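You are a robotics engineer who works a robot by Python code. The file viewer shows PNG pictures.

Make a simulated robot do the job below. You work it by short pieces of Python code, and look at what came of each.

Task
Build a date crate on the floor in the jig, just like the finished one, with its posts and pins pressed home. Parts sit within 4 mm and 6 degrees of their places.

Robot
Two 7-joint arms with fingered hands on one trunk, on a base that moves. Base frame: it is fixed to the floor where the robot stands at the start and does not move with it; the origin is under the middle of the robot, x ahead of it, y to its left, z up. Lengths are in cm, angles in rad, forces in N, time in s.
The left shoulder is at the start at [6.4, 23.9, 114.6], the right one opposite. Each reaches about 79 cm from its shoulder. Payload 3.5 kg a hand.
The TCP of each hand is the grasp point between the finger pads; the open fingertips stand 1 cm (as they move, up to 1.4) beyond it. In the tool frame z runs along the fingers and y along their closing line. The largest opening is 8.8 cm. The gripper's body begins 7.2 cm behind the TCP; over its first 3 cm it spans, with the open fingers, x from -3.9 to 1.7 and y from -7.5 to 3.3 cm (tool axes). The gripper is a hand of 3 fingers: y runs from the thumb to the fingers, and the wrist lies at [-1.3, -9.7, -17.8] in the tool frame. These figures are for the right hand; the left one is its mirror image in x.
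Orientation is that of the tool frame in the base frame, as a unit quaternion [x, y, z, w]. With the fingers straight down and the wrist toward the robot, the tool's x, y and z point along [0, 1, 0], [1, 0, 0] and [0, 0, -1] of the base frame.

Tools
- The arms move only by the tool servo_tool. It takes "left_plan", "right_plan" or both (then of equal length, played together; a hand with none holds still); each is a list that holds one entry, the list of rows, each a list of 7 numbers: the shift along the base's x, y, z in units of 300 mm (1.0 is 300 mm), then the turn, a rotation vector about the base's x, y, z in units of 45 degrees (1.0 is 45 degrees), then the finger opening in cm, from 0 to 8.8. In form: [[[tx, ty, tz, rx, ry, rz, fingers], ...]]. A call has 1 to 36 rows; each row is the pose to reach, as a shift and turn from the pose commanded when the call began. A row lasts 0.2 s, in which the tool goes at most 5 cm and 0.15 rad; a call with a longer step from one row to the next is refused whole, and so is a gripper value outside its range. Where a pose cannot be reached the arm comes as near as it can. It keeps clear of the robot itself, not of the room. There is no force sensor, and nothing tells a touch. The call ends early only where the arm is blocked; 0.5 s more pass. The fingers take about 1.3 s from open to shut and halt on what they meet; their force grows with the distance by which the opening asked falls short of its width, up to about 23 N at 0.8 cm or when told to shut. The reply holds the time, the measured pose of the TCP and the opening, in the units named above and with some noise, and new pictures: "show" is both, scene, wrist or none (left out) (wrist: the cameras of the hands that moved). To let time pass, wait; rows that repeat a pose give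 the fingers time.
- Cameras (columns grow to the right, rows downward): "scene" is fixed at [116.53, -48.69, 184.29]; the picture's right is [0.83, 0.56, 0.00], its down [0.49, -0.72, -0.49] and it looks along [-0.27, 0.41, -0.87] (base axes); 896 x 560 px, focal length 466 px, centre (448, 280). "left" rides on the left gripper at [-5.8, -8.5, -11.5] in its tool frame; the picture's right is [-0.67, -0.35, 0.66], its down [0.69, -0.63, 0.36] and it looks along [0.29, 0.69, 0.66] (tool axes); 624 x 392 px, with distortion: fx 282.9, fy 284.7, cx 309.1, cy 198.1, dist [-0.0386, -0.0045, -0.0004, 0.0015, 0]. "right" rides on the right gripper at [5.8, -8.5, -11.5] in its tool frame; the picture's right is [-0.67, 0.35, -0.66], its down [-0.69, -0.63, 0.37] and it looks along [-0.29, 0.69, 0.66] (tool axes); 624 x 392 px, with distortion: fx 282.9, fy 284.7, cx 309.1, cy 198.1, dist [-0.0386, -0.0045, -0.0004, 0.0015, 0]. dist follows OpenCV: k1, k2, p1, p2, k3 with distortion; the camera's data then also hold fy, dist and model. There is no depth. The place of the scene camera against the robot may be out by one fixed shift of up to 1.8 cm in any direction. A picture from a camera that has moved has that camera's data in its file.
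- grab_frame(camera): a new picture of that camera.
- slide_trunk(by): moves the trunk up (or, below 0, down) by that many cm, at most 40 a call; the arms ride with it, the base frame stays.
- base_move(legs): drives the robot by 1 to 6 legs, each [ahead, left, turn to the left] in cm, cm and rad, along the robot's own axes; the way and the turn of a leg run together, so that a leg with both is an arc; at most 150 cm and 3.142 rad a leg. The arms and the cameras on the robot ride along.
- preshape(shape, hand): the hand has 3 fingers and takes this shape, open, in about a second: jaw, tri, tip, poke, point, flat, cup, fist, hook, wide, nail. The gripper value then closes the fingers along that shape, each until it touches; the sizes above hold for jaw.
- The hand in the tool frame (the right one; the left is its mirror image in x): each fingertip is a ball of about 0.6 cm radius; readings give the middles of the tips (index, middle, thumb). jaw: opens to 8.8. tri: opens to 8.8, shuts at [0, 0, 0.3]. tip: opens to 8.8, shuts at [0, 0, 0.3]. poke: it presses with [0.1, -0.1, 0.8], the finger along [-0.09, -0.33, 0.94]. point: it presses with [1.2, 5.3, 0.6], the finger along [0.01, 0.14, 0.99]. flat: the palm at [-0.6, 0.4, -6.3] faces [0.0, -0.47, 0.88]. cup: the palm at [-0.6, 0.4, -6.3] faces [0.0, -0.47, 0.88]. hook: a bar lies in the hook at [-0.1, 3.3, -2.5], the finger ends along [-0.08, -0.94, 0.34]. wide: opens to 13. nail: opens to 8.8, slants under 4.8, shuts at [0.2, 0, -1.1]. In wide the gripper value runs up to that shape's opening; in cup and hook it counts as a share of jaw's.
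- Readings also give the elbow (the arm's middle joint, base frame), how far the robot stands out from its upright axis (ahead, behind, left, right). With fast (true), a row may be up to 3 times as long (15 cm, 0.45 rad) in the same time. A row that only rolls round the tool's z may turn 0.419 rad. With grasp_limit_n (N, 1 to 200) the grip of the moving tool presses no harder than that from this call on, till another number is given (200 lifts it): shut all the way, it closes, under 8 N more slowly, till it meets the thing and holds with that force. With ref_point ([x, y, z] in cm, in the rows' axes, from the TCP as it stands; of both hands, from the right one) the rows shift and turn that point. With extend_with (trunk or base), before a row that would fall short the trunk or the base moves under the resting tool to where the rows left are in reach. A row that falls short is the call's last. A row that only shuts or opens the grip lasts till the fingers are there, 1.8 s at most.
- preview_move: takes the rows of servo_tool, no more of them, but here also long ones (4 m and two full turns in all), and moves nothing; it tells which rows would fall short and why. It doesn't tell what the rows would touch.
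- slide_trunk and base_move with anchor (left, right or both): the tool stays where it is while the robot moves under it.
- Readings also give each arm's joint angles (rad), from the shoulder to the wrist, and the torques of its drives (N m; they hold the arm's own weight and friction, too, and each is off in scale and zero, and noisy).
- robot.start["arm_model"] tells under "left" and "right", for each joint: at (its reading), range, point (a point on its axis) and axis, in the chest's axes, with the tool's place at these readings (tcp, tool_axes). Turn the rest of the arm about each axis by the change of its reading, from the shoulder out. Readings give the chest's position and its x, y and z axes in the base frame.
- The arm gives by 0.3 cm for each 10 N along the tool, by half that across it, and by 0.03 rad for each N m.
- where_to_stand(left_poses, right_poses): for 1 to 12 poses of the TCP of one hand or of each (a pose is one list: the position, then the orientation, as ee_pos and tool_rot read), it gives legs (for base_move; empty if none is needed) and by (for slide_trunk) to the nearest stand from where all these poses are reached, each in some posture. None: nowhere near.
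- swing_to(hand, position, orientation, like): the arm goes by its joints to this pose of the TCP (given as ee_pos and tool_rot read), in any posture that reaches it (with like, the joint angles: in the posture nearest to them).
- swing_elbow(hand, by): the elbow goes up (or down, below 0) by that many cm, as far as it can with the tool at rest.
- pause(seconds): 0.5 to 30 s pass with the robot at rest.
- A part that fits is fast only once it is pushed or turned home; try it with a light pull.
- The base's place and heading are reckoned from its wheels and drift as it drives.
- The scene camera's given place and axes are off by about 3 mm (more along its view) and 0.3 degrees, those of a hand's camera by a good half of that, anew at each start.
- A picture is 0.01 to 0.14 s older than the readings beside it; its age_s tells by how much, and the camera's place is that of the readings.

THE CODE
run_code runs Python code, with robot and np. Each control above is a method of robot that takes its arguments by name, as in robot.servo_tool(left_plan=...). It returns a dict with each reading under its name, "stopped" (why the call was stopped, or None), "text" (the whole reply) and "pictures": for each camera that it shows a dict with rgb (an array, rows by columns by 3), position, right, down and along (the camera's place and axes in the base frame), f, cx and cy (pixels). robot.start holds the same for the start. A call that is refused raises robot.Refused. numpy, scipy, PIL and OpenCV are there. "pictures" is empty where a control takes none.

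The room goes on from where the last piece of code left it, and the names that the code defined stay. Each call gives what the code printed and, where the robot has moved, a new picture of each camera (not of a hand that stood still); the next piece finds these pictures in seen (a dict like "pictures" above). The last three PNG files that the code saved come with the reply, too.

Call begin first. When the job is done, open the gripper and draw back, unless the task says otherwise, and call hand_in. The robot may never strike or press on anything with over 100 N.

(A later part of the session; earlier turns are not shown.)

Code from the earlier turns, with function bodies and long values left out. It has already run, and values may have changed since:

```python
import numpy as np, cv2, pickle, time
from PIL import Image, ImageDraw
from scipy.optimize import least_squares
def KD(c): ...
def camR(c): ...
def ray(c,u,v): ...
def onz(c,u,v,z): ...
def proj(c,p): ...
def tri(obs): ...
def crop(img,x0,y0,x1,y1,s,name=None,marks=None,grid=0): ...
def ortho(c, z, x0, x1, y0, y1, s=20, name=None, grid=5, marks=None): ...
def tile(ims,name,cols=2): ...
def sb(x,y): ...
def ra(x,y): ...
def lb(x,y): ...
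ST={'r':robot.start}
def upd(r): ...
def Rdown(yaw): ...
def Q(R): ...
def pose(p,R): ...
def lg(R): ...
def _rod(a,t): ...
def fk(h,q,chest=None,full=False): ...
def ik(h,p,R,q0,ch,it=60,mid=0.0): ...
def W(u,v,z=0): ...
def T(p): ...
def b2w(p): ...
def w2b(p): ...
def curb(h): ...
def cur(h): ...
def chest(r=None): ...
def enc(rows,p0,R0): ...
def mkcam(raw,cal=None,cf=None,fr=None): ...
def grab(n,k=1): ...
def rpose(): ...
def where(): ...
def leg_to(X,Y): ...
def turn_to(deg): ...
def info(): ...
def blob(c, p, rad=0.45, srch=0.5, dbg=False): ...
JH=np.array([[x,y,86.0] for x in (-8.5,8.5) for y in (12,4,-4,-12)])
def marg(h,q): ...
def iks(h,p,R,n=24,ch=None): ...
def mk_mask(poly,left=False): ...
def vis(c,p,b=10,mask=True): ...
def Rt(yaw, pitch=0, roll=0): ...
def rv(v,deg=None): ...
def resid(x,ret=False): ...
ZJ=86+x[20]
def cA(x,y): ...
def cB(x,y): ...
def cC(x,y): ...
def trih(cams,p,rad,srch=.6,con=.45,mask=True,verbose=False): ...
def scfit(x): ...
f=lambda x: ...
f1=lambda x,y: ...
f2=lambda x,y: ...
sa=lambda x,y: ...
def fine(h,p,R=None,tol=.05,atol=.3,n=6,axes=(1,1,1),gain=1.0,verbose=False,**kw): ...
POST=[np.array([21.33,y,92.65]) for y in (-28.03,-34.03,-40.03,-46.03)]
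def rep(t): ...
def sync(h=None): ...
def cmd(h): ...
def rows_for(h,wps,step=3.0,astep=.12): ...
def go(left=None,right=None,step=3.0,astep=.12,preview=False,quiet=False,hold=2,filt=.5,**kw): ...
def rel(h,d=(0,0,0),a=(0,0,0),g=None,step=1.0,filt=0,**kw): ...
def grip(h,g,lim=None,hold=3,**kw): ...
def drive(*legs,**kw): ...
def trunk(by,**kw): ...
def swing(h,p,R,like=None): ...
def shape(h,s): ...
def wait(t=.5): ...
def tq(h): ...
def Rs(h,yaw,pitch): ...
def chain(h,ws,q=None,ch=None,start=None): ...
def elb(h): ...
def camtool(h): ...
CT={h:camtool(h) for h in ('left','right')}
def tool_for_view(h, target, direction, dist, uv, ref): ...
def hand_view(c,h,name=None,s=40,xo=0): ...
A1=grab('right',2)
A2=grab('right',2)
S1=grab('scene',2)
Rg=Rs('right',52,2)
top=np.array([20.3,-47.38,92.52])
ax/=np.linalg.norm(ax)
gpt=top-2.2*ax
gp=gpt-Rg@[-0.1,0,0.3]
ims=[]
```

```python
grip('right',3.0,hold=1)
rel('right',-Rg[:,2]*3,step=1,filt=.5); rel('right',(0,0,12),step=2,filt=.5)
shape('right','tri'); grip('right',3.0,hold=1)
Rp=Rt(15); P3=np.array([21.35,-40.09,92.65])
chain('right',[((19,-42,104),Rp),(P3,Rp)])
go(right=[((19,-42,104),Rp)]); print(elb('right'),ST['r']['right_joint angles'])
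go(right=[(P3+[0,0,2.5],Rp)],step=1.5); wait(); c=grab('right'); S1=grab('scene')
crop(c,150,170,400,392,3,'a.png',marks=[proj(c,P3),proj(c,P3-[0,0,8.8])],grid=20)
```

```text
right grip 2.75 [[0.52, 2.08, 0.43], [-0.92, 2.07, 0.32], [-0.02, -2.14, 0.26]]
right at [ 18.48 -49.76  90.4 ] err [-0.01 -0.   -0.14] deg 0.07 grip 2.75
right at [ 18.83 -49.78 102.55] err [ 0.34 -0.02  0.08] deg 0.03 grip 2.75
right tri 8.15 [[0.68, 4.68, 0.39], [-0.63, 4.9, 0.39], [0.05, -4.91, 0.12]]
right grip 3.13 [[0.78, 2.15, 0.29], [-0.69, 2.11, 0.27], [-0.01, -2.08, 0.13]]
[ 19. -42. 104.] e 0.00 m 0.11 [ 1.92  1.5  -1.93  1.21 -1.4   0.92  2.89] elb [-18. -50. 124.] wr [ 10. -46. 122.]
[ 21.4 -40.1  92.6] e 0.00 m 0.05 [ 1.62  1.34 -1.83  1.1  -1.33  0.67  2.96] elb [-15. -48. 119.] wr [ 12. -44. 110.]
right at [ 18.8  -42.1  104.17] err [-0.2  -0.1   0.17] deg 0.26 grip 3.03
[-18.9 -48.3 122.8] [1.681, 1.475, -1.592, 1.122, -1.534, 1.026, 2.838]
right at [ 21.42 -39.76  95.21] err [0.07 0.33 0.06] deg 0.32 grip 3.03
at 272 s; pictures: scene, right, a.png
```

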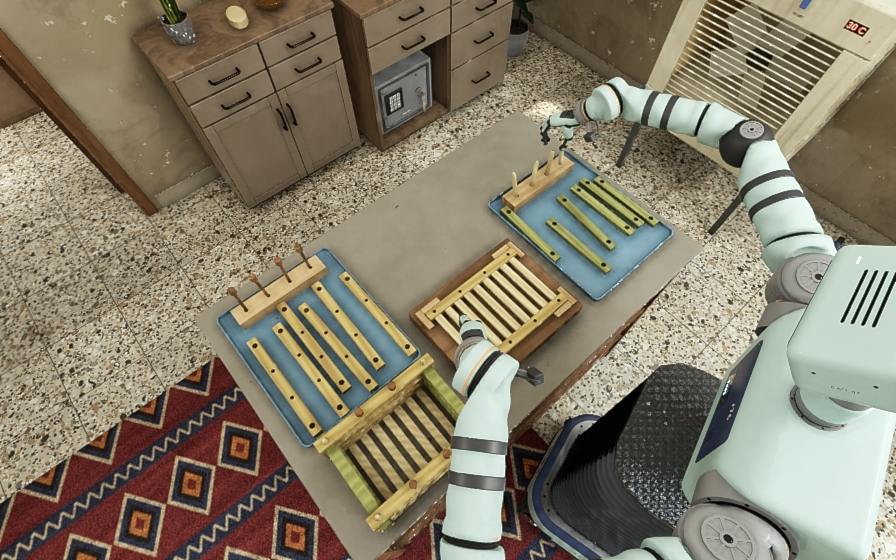

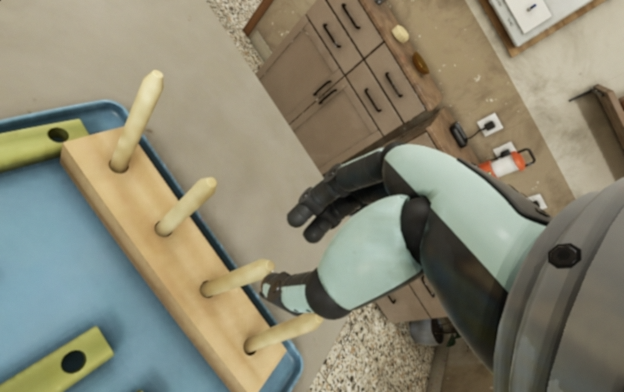

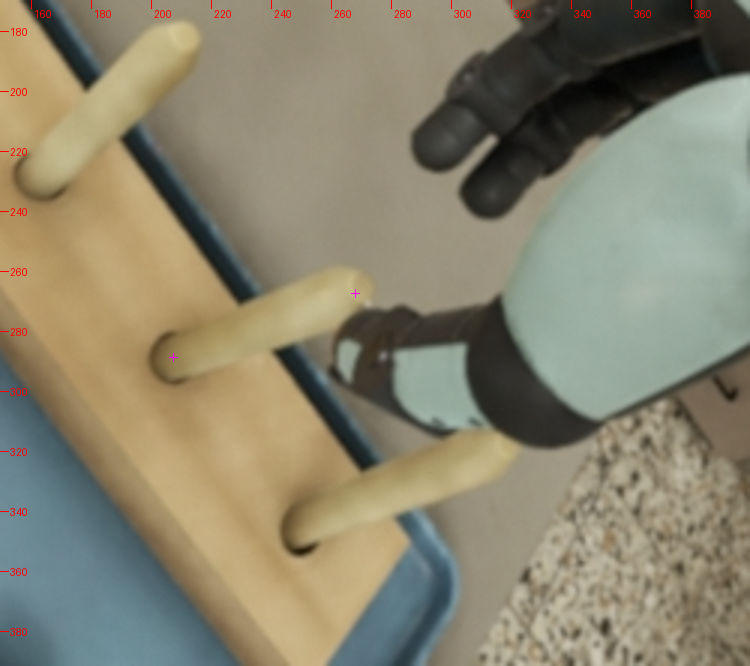

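```python
go(right=[((15,-38,114),Rp)])
q,e=ik('right',np.array([15,-38,114.]),Rp,[1.4,1.3,-0.8,1.4,1.8,-1.6,0.9],chest(),mid=.15); print(q,e)
swing('right',[15,-38,114.],Rp,q)
go(right=[(P3+[0,0,6],Rp)]); go(right=[(P3+[0,0,2],Rp)],step=1.5); go(right=[(P3+[0,0,-1.8],Rp)],step=1)
ims=[]
grip('right',1.8,hold=1); c=grab('right'); ims.append(crop(c,210,180,380,320,4,marks=[proj(c,P3)]))
grip('right',0,lim=7,hold=8); c=grab('right'); ims.append(crop(c,210,180,380,320,4,marks=[proj(c,P3)]))
tile(ims,'a.png')
```

```text
right at [ 14.99 -38.03 114.05] err [-0.01 -0.03  0.05] deg 0.32 grip 3.03
[ 1.385  1.479 -0.718  1.358  1.966 -1.66   0.722] 0.0016818113193565968
right swung [ 14.89  -37.946 114.23 ] err [-0.11  0.05  0.23] q [1.388, 1.44, -0.733, 1.281, 1.946, -1.639, 0.667]
right at [ 21.49 -40.4   98.51] err [ 0.14 -0.31 -0.14] deg 0.21 grip 3.04
right at [ 21.33 -39.98  94.52] err [-0.02  0.11 -0.13] deg 0.25 grip 3.04
right at [ 21.23 -40.07  90.92] err [-0.12  0.02  0.07] deg 0.16 grip 3.04
right grip 1.56 [[0.65, 1.49, 0.39], [-0.71, 1.54, 0.26], [0.05, -1.33, 0.23]]
right grip 0.47 [[0.71, 0.7, 0.31], [-0.82, 0.93, 0.3], [0.03, -0.81, 0.24]]
at 286 s; pictures: scene, right, a.png
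```

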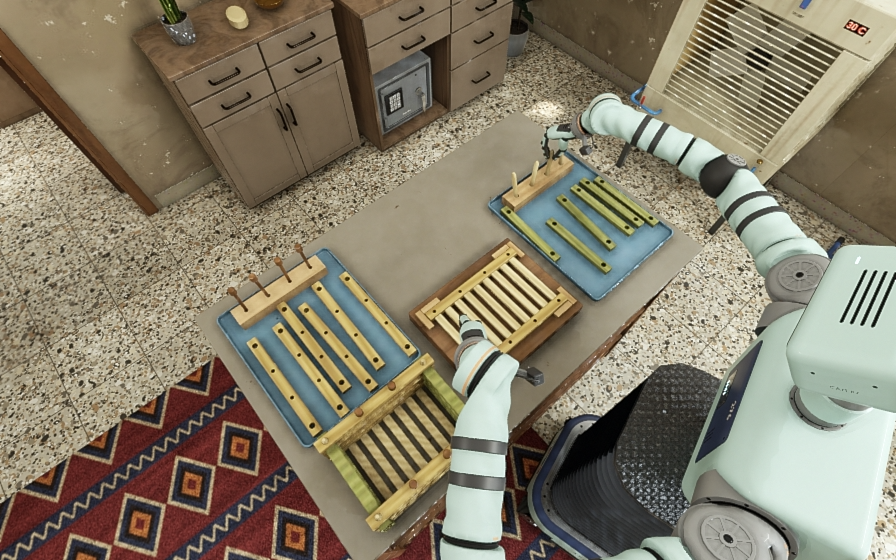

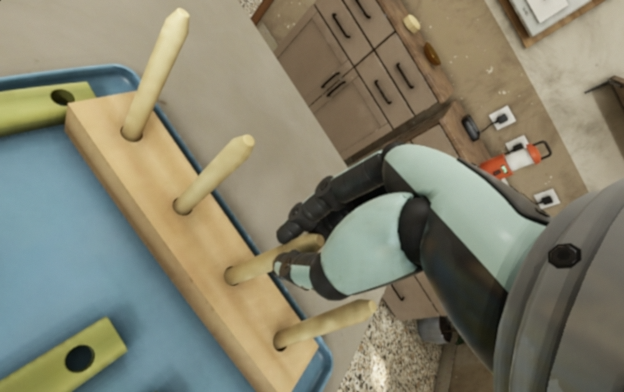

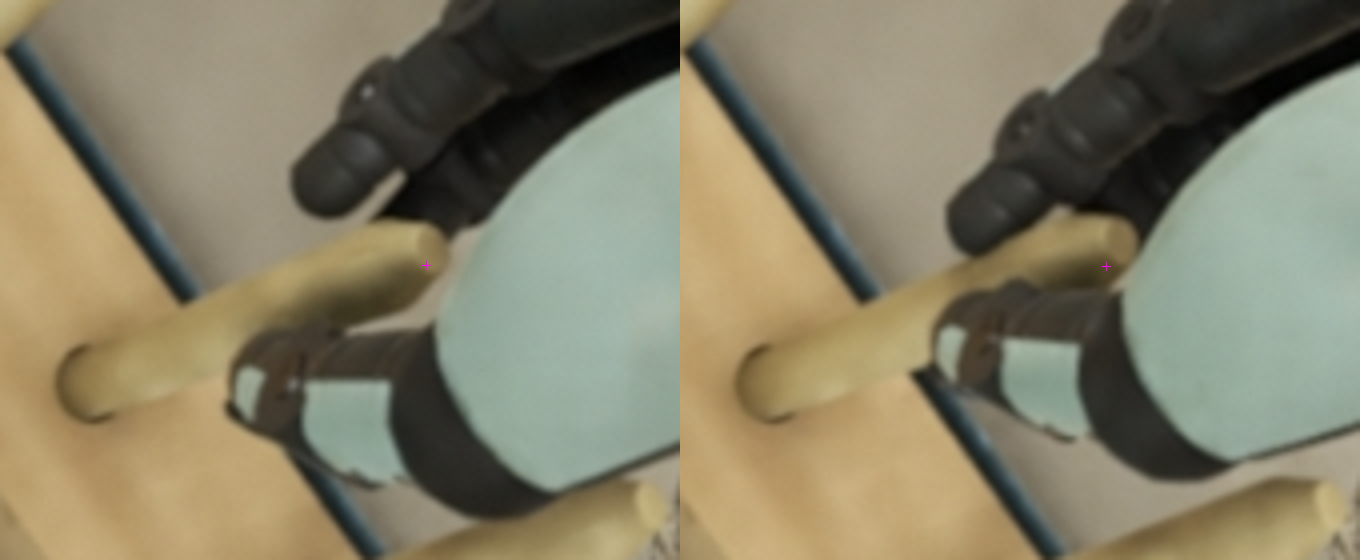

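```python
wait(1); print(ST['r']['right_grip_width'],ST['r']['right_fingertips'])
rel('right',(0,0,1.6),step=.4); c1=grab('right'); print(ST['r']['right_grip_width'],ST['r']['right_fingertips'])
rel('right',(0,0,3.2),step=.8); c2=grab('right'); print(ST['r']['right_grip_width'],ST['r']['right_fingertips'])
tile([crop(c_,180,190,350,330,4,grid=20) for c_ in (c1,c2)],'a.png')
```

```text
0.47 [[0.71, 0.7, 0.31], [-0.82, 0.93, 0.3], [0.03, -0.81, 0.24]]
right at [ 21.37 -40.03  92.35] err [ 0.08  0.05 -0.14] deg 0.19 grip 0.47
0.47 [[0.71, 0.7, 0.31], [-0.82, 0.93, 0.3], [0.03, -0.81, 0.24]]
right at [ 21.4  -39.8   95.56] err [ 0.11  0.28 -0.12] deg 0.19 grip 0.47
0.47 [[0.71, 0.7, 0.31], [-0.82, 0.93, 0.3], [0.03, -0.81, 0.24]]
at 290 s; pictures: scene, right, a.png
```

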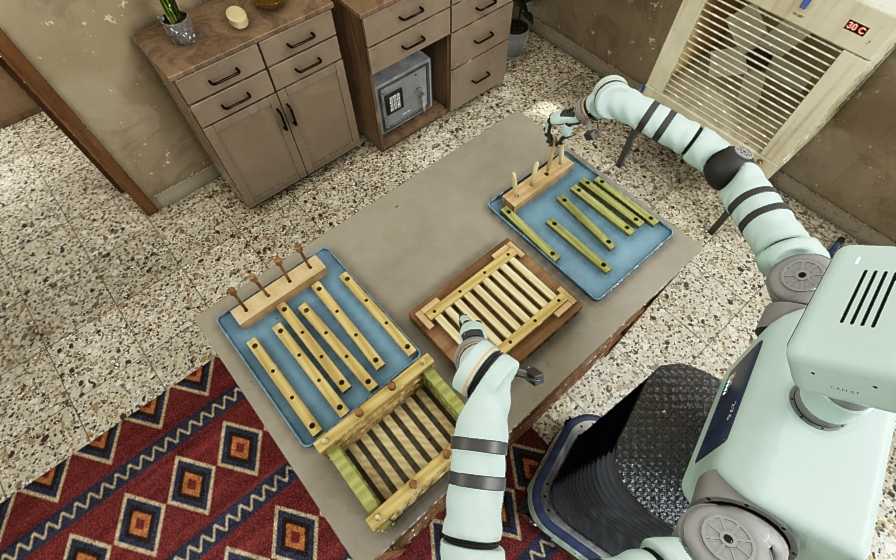

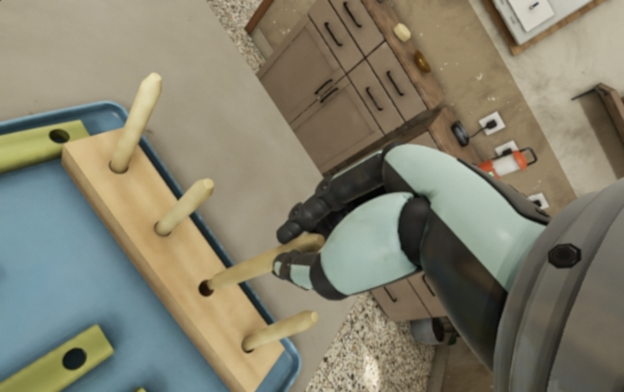

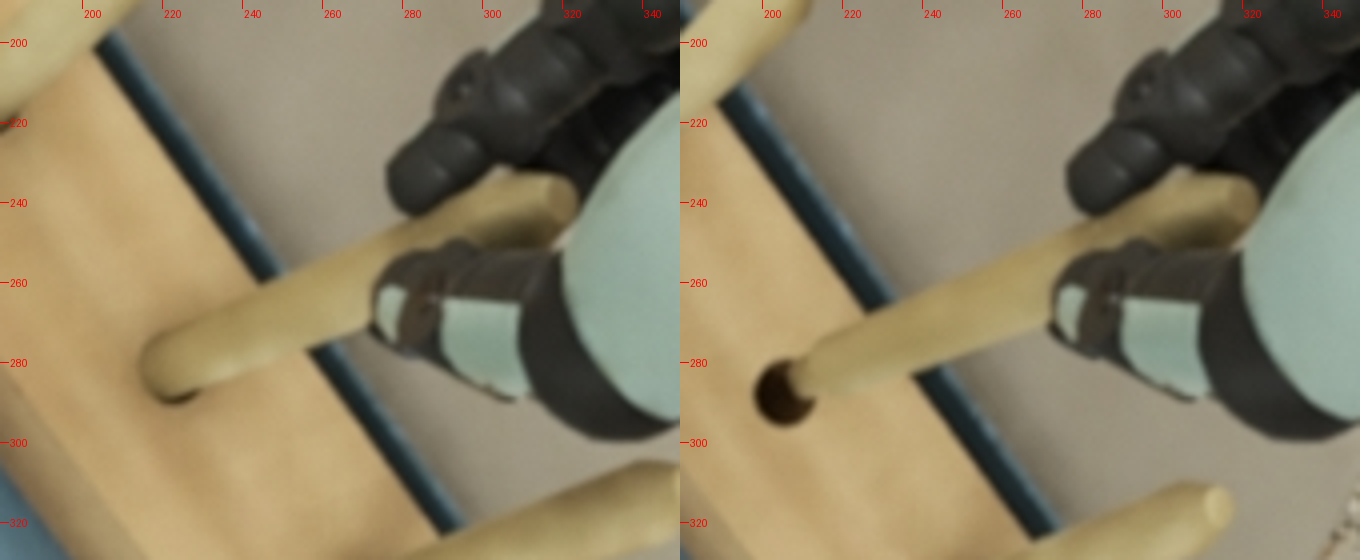

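```python
lib6=r'''
HS=np.array([[0,0,0,2.0],[0,3.2,-3.5,2.3],[0,-2.8,-3.5,2.3],[-1,-1.5,-9,5.2],[-1.3,-6,-13.5,4.5],[-1.3,-9.7,-17.8,6],[6.3,-9.5,-12.5,3.6]])
def hs(h,p,R):
    s=HS.copy()
    if h=='left': s[:,0]*=-1
    return np.c_[s[:,:3]@R.T+p,s[:,3]]
BOX={'table':[-23,47,-57,56,0,82.3],'jig':[-13,13,-16.5,16.5,0,86],'model':[-20.5,1.5,20,50,0,92.6],'posts':[18,25,-49,-25,0,93],'pins':[36,42,24,48,0,94.5],'chest':[-100,-36,-60,60,0,160]}
def clear(S_,others=None,skip=()):
    m=99
    for k,b in BOX.items():
        if k in skip: continue
        lo=np.array(b[0::2]);hi=np.array(b[1::2]); d=np.linalg.norm(np.maximum(np.maximum(lo-S_[:,:3],S_[:,:3]-hi),0),axis=1)-S_[:,3]; m=min(m,d.min())
    if others is not None: m=min(m,(np.linalg.norm(S_[:,None,:3]-others[None,:,:3],axis=2)-S_[:,3:4]-others[None,:,3]).min())
    return m
def arm_s(h,q,ch):
    ps=fk(h,q,ch,True)[2]; e,w=ps[3],ps[5]
    return np.array([[*(e+(w-e)*t),6] for t in (0,.25,.5,.75)])
def simcam(h,p,R):
    t,Rc=CT[h]; M=R@Rc
    return dict(name=h,position=p+R@t,right=M[:,0],down=M[:,1],along=M[:,2],f=282.9,fy=284.7,cx=309.1,cy=198.1,dist=np.array([-0.0386,-0.0045,0,0,0]),rgb=np.zeros((392,624,3),np.uint8))
def find_view(h,targets,others,az=None,el=25,n=4000,seed=0,dmin=18,marg_=3.0,top=1,w_az=1/6):
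    rs=np.random.RandomState(seed); tg=np.mean(targets,0); sg=1 if h=='right' else -1; C=[]; ch=chest(); pc,Rcur=cmd(h)
    for i in range(n):
        R=Rt(sg*rs.uniform(-10,100),rs.uniform(-35,25),rs.uniform(-25,25))
        a=np.radians(rs.uniform(-180,180) if az is None else az+rs.randn()*25); e=np.radians(np.clip(el+rs.randn()*12,8,70)); d=rs.uniform(dmin,42)
        v=np.array([np.cos(a)*np.cos(e),np.sin(a)*np.cos(e),-np.sin(e)]); p=tg-v*d-R@CT[h][0]
        S_=hs(h,p,R)
        if np.linalg.norm(S_[5,:3]-fk(h,np.zeros(7),ch,True)[2][1])>55.5: continue
        if clear(S_,others)<marg_: continue
        c=simcam(h,p,R)
        if not all(vis(c,t+o,25) for t in targets for o in np.array([[0,0,0],[1,0,0],[-1,0,0],[0,1,0],[0,-1,0]])*1.2): continue
        C.append((d+(0 if az is None else abs((np.degrees(a)-az+180)%360-180)*w_az)+abs(np.degrees(e)-el)/6,p,R,d,np.degrees(a),np.degrees(e)))
    C.sort(key=lambda c:c[0]); out=[]
    for s,p,R,d,a,e in C[:25]:
        q,er=ik(h,p,R,[1.3,.9,-.8,1.5,1.8,-1.5,.6],ch,60,mid=.15)
        if er>.2 or marg(h,q)<.25 or clear(arm_s(h,q,ch),others,skip=('chest',))<3: continue
        print('view',p.round(1),'d %.0f az %.0f el %.0f'%(d,a,e),q.round(2)); out.append((p,R))
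        if len(out)>=top: break
    return out[0] if top==1 and out else out
def body(h,p=None,R=None):
    if p is None: p,R=cmd(h)
    ch=chest(); q,e=ik(h,np.array(p,float),R,ST['r'][h+'_joint angles'],ch,40)
    return np.r_[hs(h,np.array(p,float),R),arm_s(h,q,ch)]
LM=[(p,.38) for p in JH]
def refine(c,lms=None,srch=.45,verbose=True,sp=.12,sr=.002,mask=True):
    ob=[]
    for p,r_ in (LM if lms is None else lms):
        o=c['position']
        if vis(c,p,mask=mask) and (o[2]-p[2])/np.linalg.norm(o-p)>.3:
            b=blob(c,p,r_,srch)
            if b and b['con']>.5 and 1.6*r_<b['d']<2.4*r_: ob.append((p,b['uv']))
    if not ob:
        if verbose: print(c['name'],'no landmarks')
        return c
    P_=np.array([o[0] for o in ob]); UV=np.array([o[1] for o in ob])
    def mk(x):
        d=dict(c); R=rv(x[3:]); d['position']=c['position']+x[:3]; d['right'],d['down'],d['along']=(R@camR(c)).T
        if 'tool' in c: d['tool']=(d['position']+R@(c['tool'][0]-c['position']),R@c['tool'][1])
        return d
    s=least_squares(lambda x:np.r_[(proj(mk(x),P_)-UV).ravel()/.3,x[:3]/sp,x[3:]/sr],np.zeros(6),loss='soft_l1',x_scale=[1,1,1,.02,.02,.02])
    d=mk(s.x)
    if verbose: print(c['name'],'refined on',len(ob),'shift',(d['tool'][0]-c['tool'][0] if 'tool' in c else s.x[:3]).round(2),'res %.2f'%np.abs(s.fun[:-6]*.3).max())
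    return d
def zoom(c,p,half=2.0,size=400,marks=None,lines=None,up=(0,0,1)):
    # virtual level camera looking at p; returns image and a function pixel->original pixel
    o=c['position']; p=np.array(p,float); d=p-o; d/=np.linalg.norm(d); r=np.cross(d,up); r/=np.linalg.norm(r); dn=np.cross(d,r)
    hx,hy=(half,half) if np.isscalar(half) else half; s=size/(2*hy); W_=int(2*hx*s)
    f=lambda x,y: proj(c,p+np.multiply.outer((np.asarray(x)+.5)/s-hx,r)+np.multiply.outer((np.asarray(y)+.5)/s-hy,dn))
    yy,xx=np.mgrid[:size,:W_]; uv=f(xx,yy).astype(np.float32)
    im=Image.fromarray(cv2.remap(c['rgb'],uv[...,0],uv[...,1],cv2.INTER_CUBIC)); dr=ImageDraw.Draw(im)
    def inv(q):
        v=np.array(q)-o; v=o+v*((p-o)@d)/(v@d)-p; return ((v@r+hx)*s,(v@dn+hy)*s)
    for m in (marks if marks is not None else []):
        X,Y=inv(m); dr.line([X-5,Y,X+5,Y],fill=(255,0,255)); dr.line([X,Y-5,X,Y+5],fill=(255,0,255))
    for l in (lines or []): dr.line([a for q in l for a in inv(q)],fill=(255,0,0))
    return im,f
'''
open('lib6.py','w').write(lib6); exec(lib6)
Rq=Rt(55)
go(right=[(cmd('right')[0]+[0,0,10],None),((8.5,-12,105),Rq)],step=2.5,astep=.08); print(elb('right'),ST['r']['right_joint angles'],ST['r']['right_fingertips'])
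hv=np.array([8.5,-12,ZJ])
vw=find_view('left',[hv,hv+[0,0,10]],body('right',hv+[0,0,9],Rq),az=-60,top=3)
```

```text
right at [  8.69 -11.99 104.77] err [ 0.19  0.01 -0.23] deg 0.16 grip 0.57
[-12.8 -40.5 113.7] [1.33, 1.04, -0.763, 1.548, 1.883, -1.496, 0.482] [[0.71, 0.7, 0.31], [-0.82, 0.93, 0.3], [-0.08, -0.82, 0.15]]
view [11.3 -1.  95. ] d 20 az -49 el 30 [ 1.18  0.37 -0.79  1.31  1.   -0.71  0.38]
view [11.6 -0.5 94.6] d 20 az -52 el 41 [ 1.31  0.35 -0.85  1.2   1.14 -0.94  0.63]
view [ 9.7  3.2 93.3] d 21 az -51 el 34 [ 1.16  0.45 -0.83  1.43  0.87 -0.98  1.09]
at 295 s; pictures: scene, right
```

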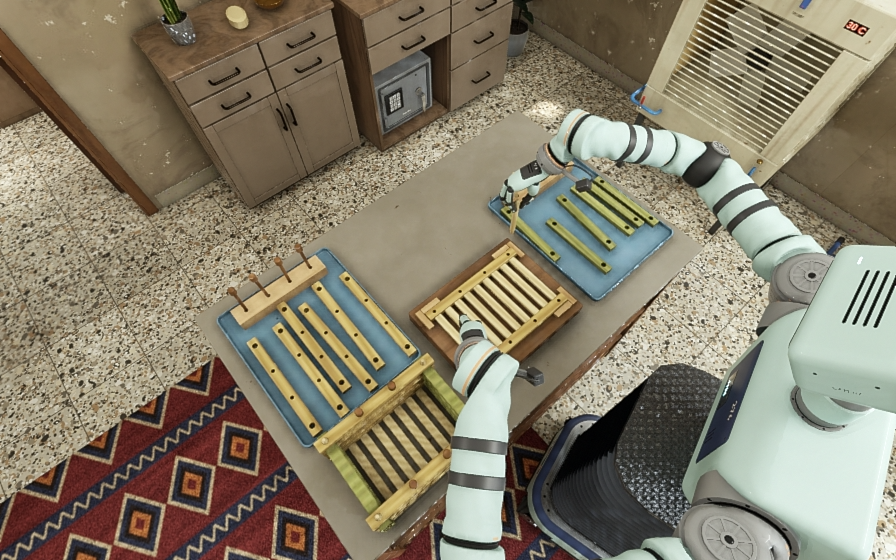

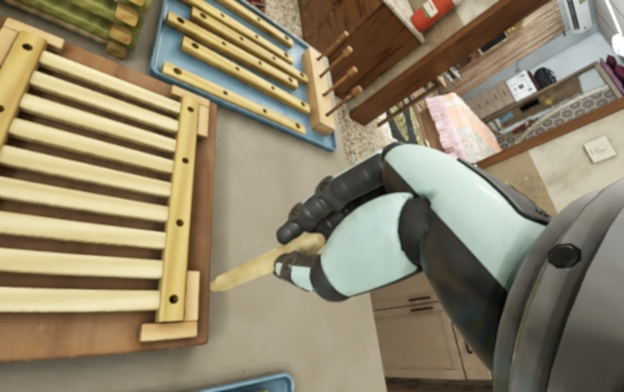

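```python
def check(h,ws,others=None,skip=()):
    ch=chest(); q=np.array(ST['r'][h+'_joint angles']); p0,R0=cmd(h); mh=ma=mm=99; em=0
    for w in ws:
        p,R=np.array(w[0],float),w[1]; dr=lg(R@R0.T); n=max(1,int(max(np.linalg.norm(p-p0)/2.5,np.linalg.norm(dr)/.1)))
        for k in range(1,n+1):
            pp,RR=p0+(p-p0)*k/n,rv(dr*k/n)@R0
            q,e=ik(h,pp,RR,q,ch,12,mid=0); em=max(em,e); mm=min(mm,marg(h,q))
            mh=min(mh,clear(hs(h,pp,RR),others,skip)); ma=min(ma,clear(arm_s(h,q,ch),others,tuple(skip)+('chest',)))
        p0,R0=p,R
    return mh,ma,mm,em
def safe(h,ws,skip=(),m=1.5,**kw):
    o='left' if h=='right' else 'right'; r=check(h,ws,body(o),skip)
    if r[0]<m or r[1]<m or r[3]>.5: raise RuntimeError('path not clear: hand %.1f arm %.1f joint %.2f ik %.2f'%r)
    t=go(**{h:ws},preview=True,quiet=True)
    if 'every row' not in t: raise RuntimeError(t)
    return go(**{h:ws},**kw)
grip('left',1.0,hold=0)
pl,Rl=vw[2]
safe('left',[(pl+[-4,3,8],Rl),(pl,Rl)]); print(elb('left'))
go(right=[(hv+[0,0,12.3],Rq)],step=1.5); wait()
L1=refine(grab('left',2)); R1=refine(grab('right',2))
pt,Rr=R1['tool']; tip0=pt+Rr@[0,0,10.1]; top0=pt+Rr@[0,0,-1.8]
zl,fl=zoom(L1,hv+[0,0,1.5],(2,3),600,marks=[hv,tip0]); zr,fr=zoom(R1,hv+[0,0,1.5],(2,3),600,marks=[hv,tip0])
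zl2,fl2=zoom(L1,top0,(2,3),600,marks=[top0]); zr2,fr2=zoom(R1,top0,(2,3),600,marks=[top0])
tile([zl,zr,zl2,zr2],'a.png',4)
```

```text
left grip 0.81 [[-0.52, 1.15, 0.41], [0.87, 1.12, 0.43], [0.1, -1.21, 0.32]]
left at [ 9.48  3.3  93.45] err [-0.18  0.14  0.13] deg 0.51 grip 0.8
[-26.8  30.3 105.3]
right at [  8.53 -11.95  97.74] err [ 0.03  0.05 -0.21] deg 0.16 grip 0.59
left refined on 2 shift [0.02 0.   0.06] res 0.08
right refined on 4 shift [-0.    0.12 -0.03] res 0.14
at 302 s; pictures: scene, right, left, a.png
```

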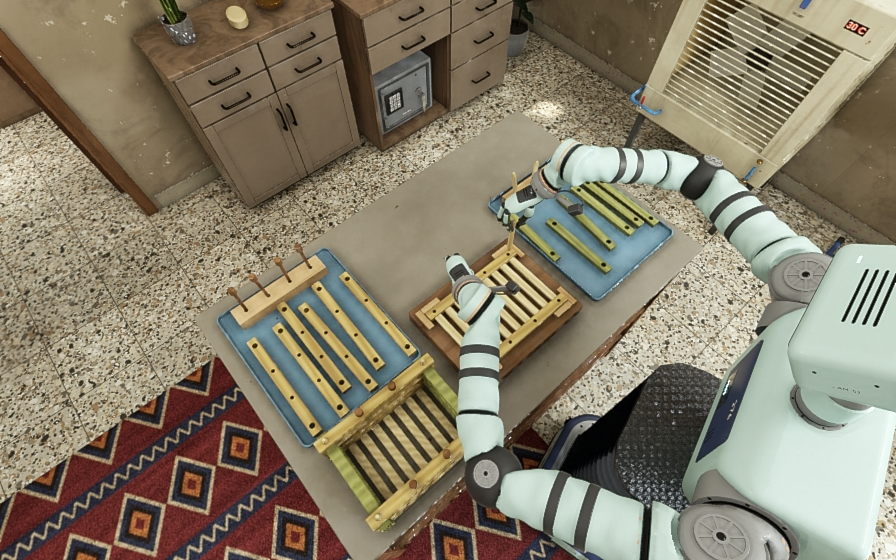

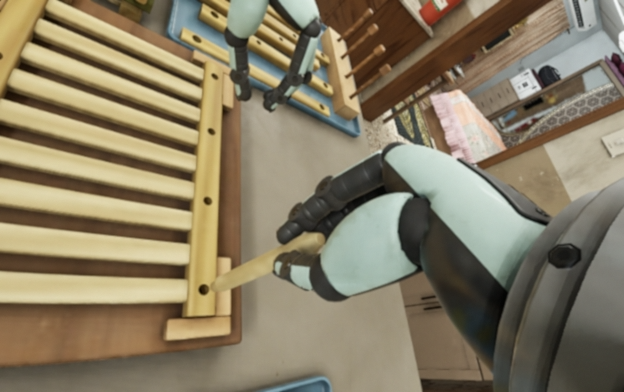

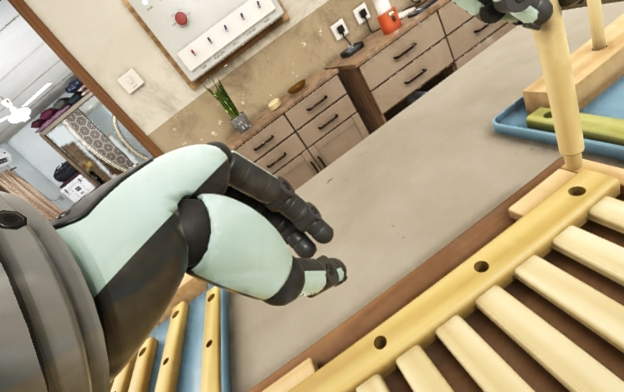

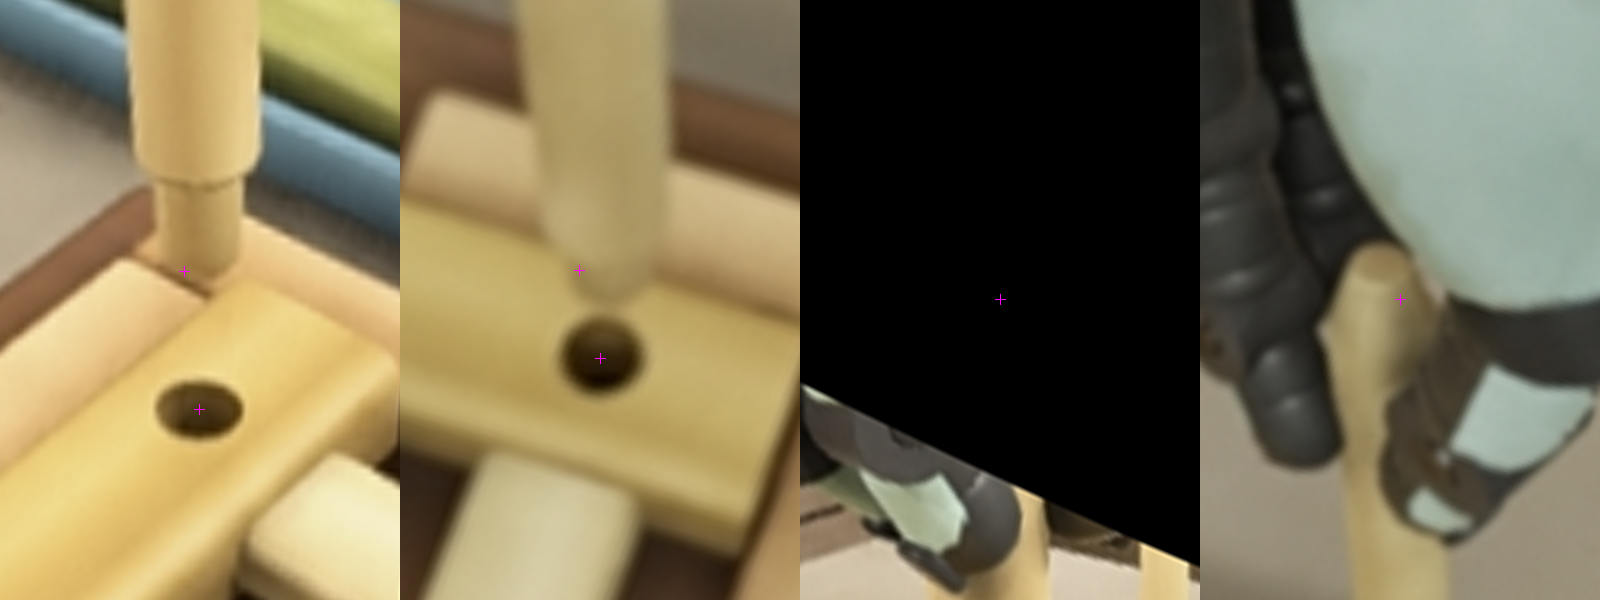

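```python
lib7=r'''
def rod_obs(c,a,b,r,n=14,srch=.35,mask=None):
    # centre-line pixels of a rod of radius r that lies near the segment a-b
    a=np.array(a,float);b=np.array(b,float); ax=(b-a)/np.linalg.norm(b-a); out=[]; img=c['rgb'].astype(np.float32); ds=.02
    for t in np.linspace(0,1,n):
        p=a+(b-a)*t; d=p-c['position']; l=np.cross(d,ax); l/=np.linalg.norm(l)
        if not all(vis(c,p+l*s*(r+srch),4,mask=False) for s in (-1,1)): continue
        if mask is not None:
            uv=proj(c,np.array([p+l*s*(r+.15) for s in (-1,0,1)])).round().astype(int)
            if mask[uv[:,1],uv[:,0]].any(): continue
        s=np.arange(-(r+srch+.3),r+srch+.3,ds); pts=p+s[None,:,None]*l+np.linspace(-.15,.15,5)[:,None,None]*ax
        uv=proj(c,pts).astype(np.float32); pr=cv2.remap(img,uv[...,0],uv[...,1],cv2.INTER_CUBIC).mean(0)
        f=np.c_[pr.mean(1)*.6,(pr[:,0]-pr[:,2])*1.2,(pr[:,0]-pr[:,1])*2]
        from scipy.ndimage import gaussian_filter1d as gf
        g=np.linalg.norm(gf(f,2.0,axis=0,order=1),axis=1)/ds; k=int(round(r/ds)); m=len(s)//2; w=int(srch/ds)
        sc=[np.sqrt(g[m+j-k]*g[m+j+k]) for j in range(-w,w+1)]; j=int(np.argmax(sc))-w
        e=[]
        for i0 in (m+j-k,m+j+k):
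            i=i0-4+int(np.argmax(g[i0-4:i0+5])); e.append(s[i])
        if max(sc)>25: out.append((c,proj(c,p+l*np.mean(e)),p,e[1]-e[0],max(sc)))
    return out
def rod_fit(obs,a,b,sig=.6):
    a=np.array(a,float);b=np.array(b,float); rays=[ray(c,*uv) for c,uv,*_ in obs]
    def ends(x): return a+[x[0],x[1],0],b+[x[2],x[3],0]
    def f(x):
        A,B=ends(x); u=B-A; e=[]
        for o,d in rays:
            n=np.cross(u,d); e.append((A-o)@n/np.linalg.norm(n))
        return np.r_[np.array(e)/.03,x/sig]
    s=least_squares(f,np.zeros(4),loss='cauchy'); return (*ends(s.x),s.fun[:-4]*.03)
'''
open('lib7.py','w').write(lib7); exec(lib7)
MASKC={'right':mk_mask(np.array([(268,225),(320,172),(388,137),(452,146),(545,196),(624,172),(624,392),(486,392),(418,284),(335,306),(268,280)],np.int32))}
MASKC['left']=mk_mask(np.array([(268,225),(320,172),(388,137),(452,146),(545,196),(624,172),(624,392),(486,392),(418,284),(335,306),(268,280)],np.int32),True)
tip,e=tri([(L1,*fl(200,271)),(R1,*fr(206,282))]); print('tip',tip,e)
a=tip+[0,0,1.8]; b=pt-[0,0,1.2]
ob=rod_obs(L1,a,b,.6,mask=MASKC['left'])+rod_obs(R1,a,b,.6,mask=MASKC['right'])
A,B,res=rod_fit(ob,a,b); print(A,B,res.round(2),[round(o[3],2) for o in ob])
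u=(B-A)/np.linalg.norm(B-A); print('tilt deg',np.degrees(u[:2]),'tip',A+u*(tip[2]-A[2])/u[2])
print('top',onz(R1,*fr2(174,265),pt[2]+1.75), 'tool',pt)
```

```text
tip [  8.548 -12.05   87.467] [array([-0.2, -0.1]), array([-0.2,  0.1])]
[  8.577 -12.047  89.267] [  8.583 -11.711  96.545] [ 0.   -0.01 -0.   -0.01  0.01  0.    0.    0.02  0.01 -0.02 -0.02  0.02  0.01 -0.02 -0.01  0.09  0.    0.01 -0.01 -0.01 -0.01  0.01 -0.01  0.01] [np.float64(1.22), np.float64(1.22), np.float64(1.22), np.float64(1.2), np.float64(1.22), np.float64(1.2), np.float64(1.18), np.float64(1.24), np.float64(1.22), np.float64(1.14), np.float64(1.14), np.float64(1.2), np.float64(1.2), np.float64(1.26), np.float64(1.18), np.float64(1.36), np.float64(1.18), np.float64(1.18), np.float64(1.2), np.float64(1.2), np.float64(1.18), np.float64(1.2), np.float64(1.2), np.float64(1.18)]
tilt deg [0.051 2.645] tip [  8.575 -12.13   87.467]
top [  8.975 -11.379  99.495] tool [  8.536 -11.814  97.745]
at 302 s; pictures: none, as the robot has not moved
```

```python
def align(u,v=(0,0,1.)):
    u=np.array(u,float);v=np.array(v,float);u/=np.linalg.norm(u);v/=np.linalg.norm(v); ax=np.cross(u,v); n=np.linalg.norm(ax)
    return np.eye(3) if n<1e-9 else rv(ax/n*np.arctan2(n,u@v))
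def carry(h,pt_,dR,pt_new,step=.6,**kw):
    p,R=cmd(h); return go(**{h:[(np.array(pt_new)+dR@(p-pt_),dR@R)]},step=step,astep=.03,filt=0,**kw)
def look_rod(tipg,ug,hv,r=.6,lo=1.8,hi=8.8,name='a.png',lms=None,show=True):
    L1=refine(grab('left',2),lms,mask=False); R1=refine(grab('right',2),lms)
    a=tipg+ug*lo; b=tipg+ug*hi
    ob=rod_obs(L1,a,b,r,mask=MASKC['left'])+rod_obs(R1,a,b,r,mask=MASKC['right'])
    A,B,res=rod_fit(ob,a,b); u=(B-A)/np.linalg.norm(B-A); t=A+u*(tipg[2]-A[2])/u[2]
    print('n',[sum(o[0] is c for o in ob) for c in (L1,R1)],'res %.2f'%np.median(np.abs(res)),'tip',t.round(2),'off',(t-hv).round(2),'tilt',np.degrees(u[:2]).round(1))
    if show: tile([zoom(c,hv+[0,0,1.2],(1.6,2.4),400,marks=[hv,t])[0] for c in (L1,R1)],name,2)
    return t,u,L1,R1
tip=np.array([8.56,-12.09,87.47])
carry('right',tip,align(u),hv+[0,0,.5]); wait()
tip,u,L1,R1=look_rod(hv+[0,0,.5],np.array([0,0,1.]),hv)
```

```text
right at [  8.48 -12.46  96.66] err [ 0.03 -0.09  0.15] deg 0.39 grip 0.59
left refined on 3 shift [0.   0.02 0.06] res 0.14
right refined on 4 shift [ 0.    0.06 -0.11] res 0.15
n [14, 11] res 0.01 tip [  8.69 -12.13  86.15] off [ 0.19 -0.13  0.5 ] tilt [-0.5 -0.1]
at 303 s; pictures: scene, right, a.png
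```

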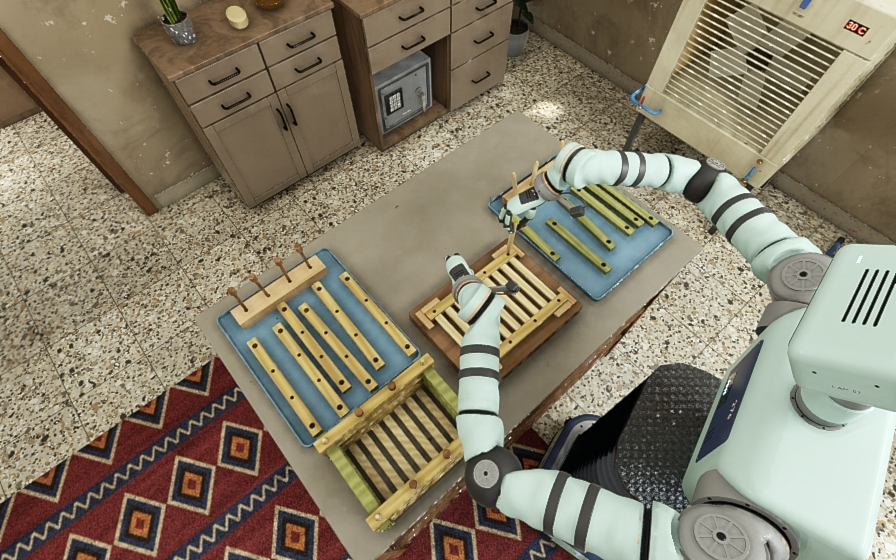

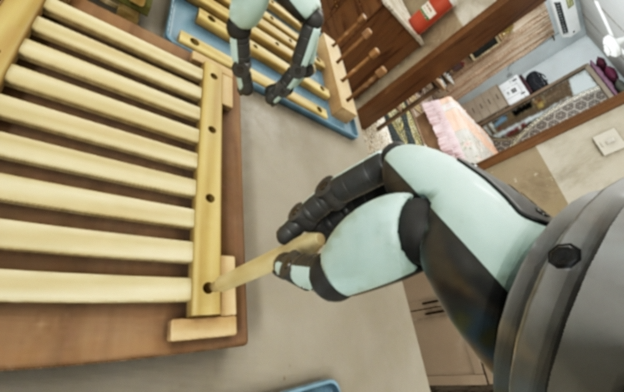

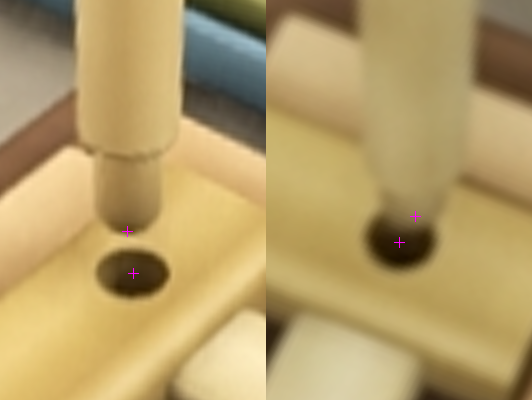

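```python
up=np.array([0,0,1.])
rel('right',np.r_[-(tip-hv)[:2],-.3]); wait()
tip,u,L1,R1=look_rod(hv+[0,0,.3],up,hv,name='a.png')
if np.linalg.norm((tip-hv)[:2])<.2:
    rel('right',np.r_[-(tip-hv)[:2]*.8,-.1]); t0=tq('right')
    rel('right',(0,0,-.8),step=.25); wait(); print(tq('right')-t0,ST['r']['right_fingertips'])
    tip,u,L1,R1=look_rod(hv+[0,0,-.6],up,hv,name='b.png')
```

```text
right at [  8.27 -12.14  96.35] err [0.02 0.09 0.14] deg 0.36 grip 0.59
left refined on 3 shift [0.01 0.01 0.06] res 0.19
right refined on 4 shift [ 0.27  0.1  -0.09] res 0.65
n [14, 10] res 0.01 tip [  8.37 -11.9   85.95] off [-0.13  0.1   0.3 ] tilt [-0.5 -0. ]
right at [  8.45 -12.33  96.24] err [ 0.09 -0.02  0.13] deg 0.29 grip 0.59
right at [  8.35 -12.33  95.3 ] err [-0.01 -0.02 -0.01] deg 0.29 grip 0.59
[-0.19 -0.58  0.12  0.6   0.01 -0.04 -0.02] [[0.71, 0.7, 0.31], [-0.82, 0.93, 0.3], [-0.02, -0.85, 0.25]]
left refined on 2 shift [0.01 0.02 0.07] res 0.15
right refined on 3 shift [ 0.01 -0.09 -0.06] res 0.09
n [14, 10] res 0.01 tip [  8.53 -12.1   85.05] off [ 0.03 -0.1  -0.6 ] tilt [-0.5 -0.3]
at 307 s; pictures: scene, right, a.png, b.png
```

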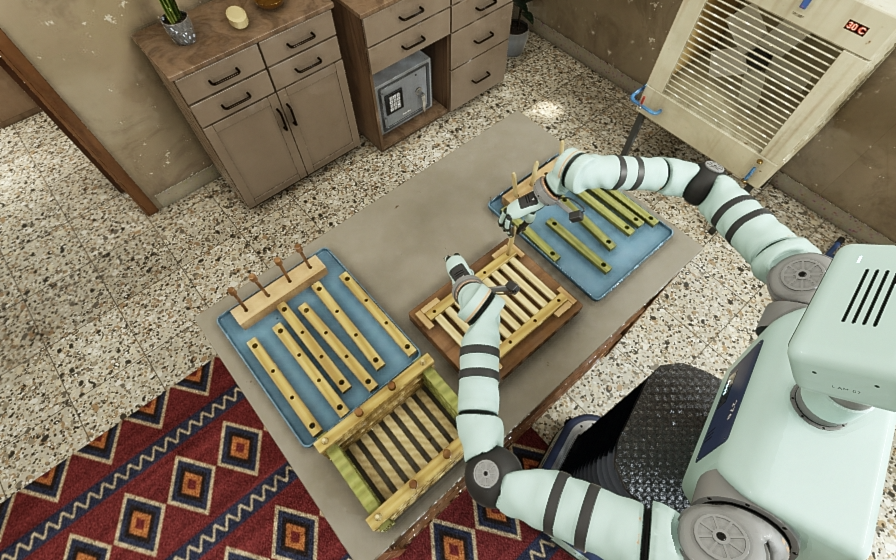

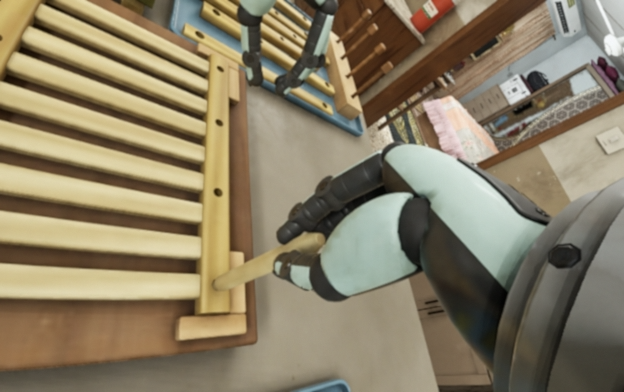

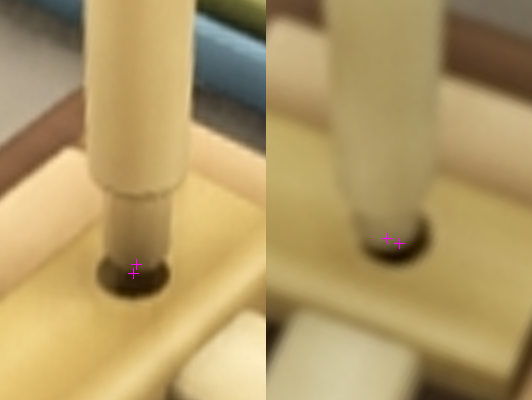

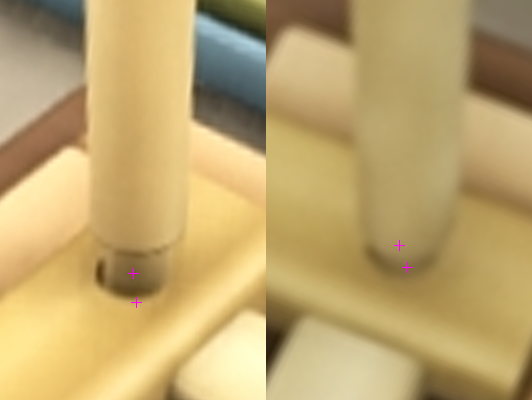

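```python
ims=[]
for k in range(3):
    rel('right',(0,0.02,-.45),step=.2); wait(); print(tq('right')-t0,ST['r']['right_fingertips'])
    L1=refine(grab('left',2),mask=False,verbose=False); c=grab('right'); ims+=[zoom(L1,hv+[0,0,.8],(1.4,1.6),330,marks=[hv])[0],crop(c,270,210,340,290,4.1)]
tile(ims,'a.png',6)
```

```text
right at [  8.38 -12.29  95.01] err [0.02 0.   0.15] deg 0.25 grip 0.59
[-0.15 -0.27 -0.3  -0.09  0.08 -0.01 -0.02] [[0.71, 0.7, 0.31], [-0.82, 0.93, 0.3], [-0.02, -0.85, 0.25]]
right at [  8.46 -12.35  94.57] err [ 0.1  -0.08  0.16] deg 0.25 grip 0.6
[-0.14 -0.77 -0.18  0.2   0.07 -0.01  0.  ] [[0.71, 0.7, 0.31], [-0.82, 0.93, 0.3], [-0.02, -0.85, 0.25]]
right at [  8.38 -12.08  94.48] err [0.02 0.17 0.52] deg 0.51 grip 0.69
[-2.84 -0.5  -3.2  -1.33 -0.34 -0.62 -0.11] [[0.62, 0.71, 0.29], [-0.82, 0.93, 0.3], [-0.04, -0.72, 0.16]]
at 312 s; pictures: scene, right, a.png
```

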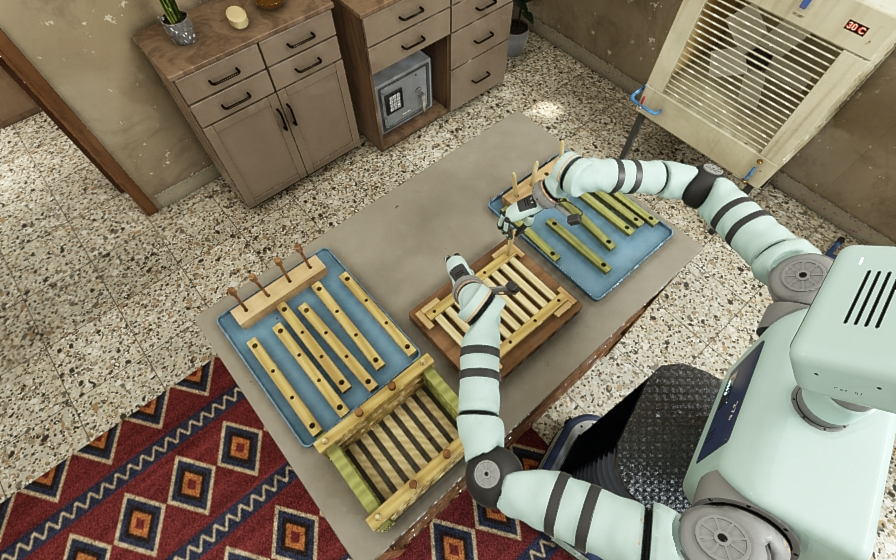

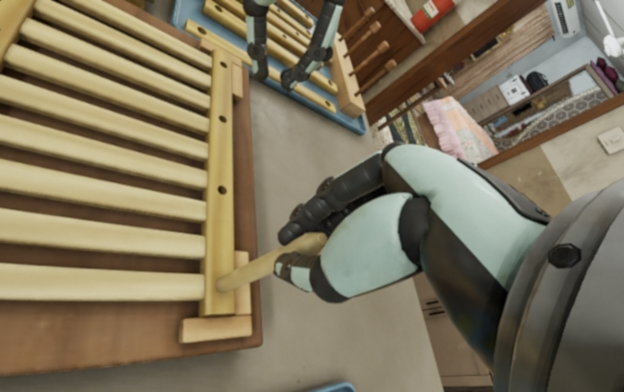

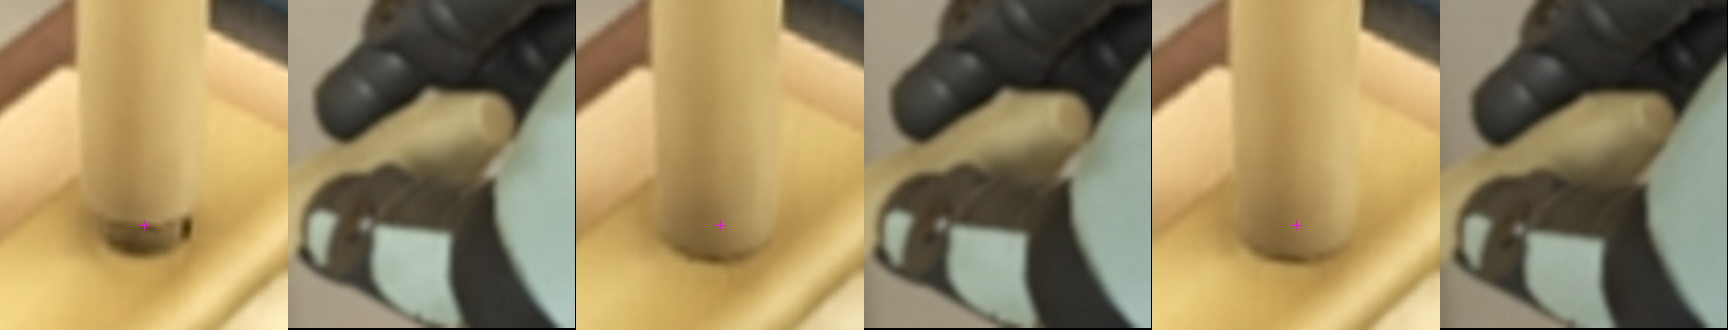

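```python
def force(h,t0,t1=None):
    pp,RR,ps,As=fk(h,ST['r'][h+'_joint angles'],chest(),True); J=np.cross(As,(pp-ps)/100)
    d=(tq(h) if t1 is None else t1)-t0; w=np.array([1,1,1,1,3,3,3.])
    return np.linalg.lstsq(J*w[:,None],d*w,rcond=None)[0].round(1)   # force that the hand exerts
print(force('right',t0))
grip('right',0,lim=14,hold=3)
ims=[]
for k in range(3):
    rel('right',(0,0,-.3),step=.15); wait(); print('F',force('right',t0),ST['r']['right_fingertips'])
    L1=refine(grab('left',2),mask=False,verbose=False); c=grab('right'); ims+=[zoom(L1,hv+[0,0,.8],(1.4,1.6),330,marks=[hv])[0],crop(c,270,210,340,290,4.1)]
tile(ims,'a.png',6)
```

```text
[ 1.8  0.4 -7.3]
right grip 0.56 [[0.62, 0.71, 0.29], [-0.72, 0.92, 0.34], [0.01, -0.84, 0.16]]
right at [  8.4  -12.11  94.45] err [0.04 0.14 0.79] deg 0.66 grip 0.55
F [  0.9   1.9 -12.4] [[0.62, 0.71, 0.29], [-0.72, 0.92, 0.34], [0.01, -0.84, 0.16]]
right at [  8.45 -12.25  94.25] err [0.09 0.   0.89] deg 0.83 grip 0.54
F [  0.9   2.6 -17.9] [[0.73, 0.63, 0.29], [-0.72, 0.92, 0.34], [0.04, -0.71, 0.19]]
right at [  8.35 -12.19  93.92] err [-0.01  0.06  0.86] deg 0.83 grip 0.61
F [  1.1   3.1 -17.7] [[0.73, 0.63, 0.29], [-0.72, 0.92, 0.34], [0.06, -0.71, 0.2]]
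at 317 s; pictures: scene, right, a.png
```

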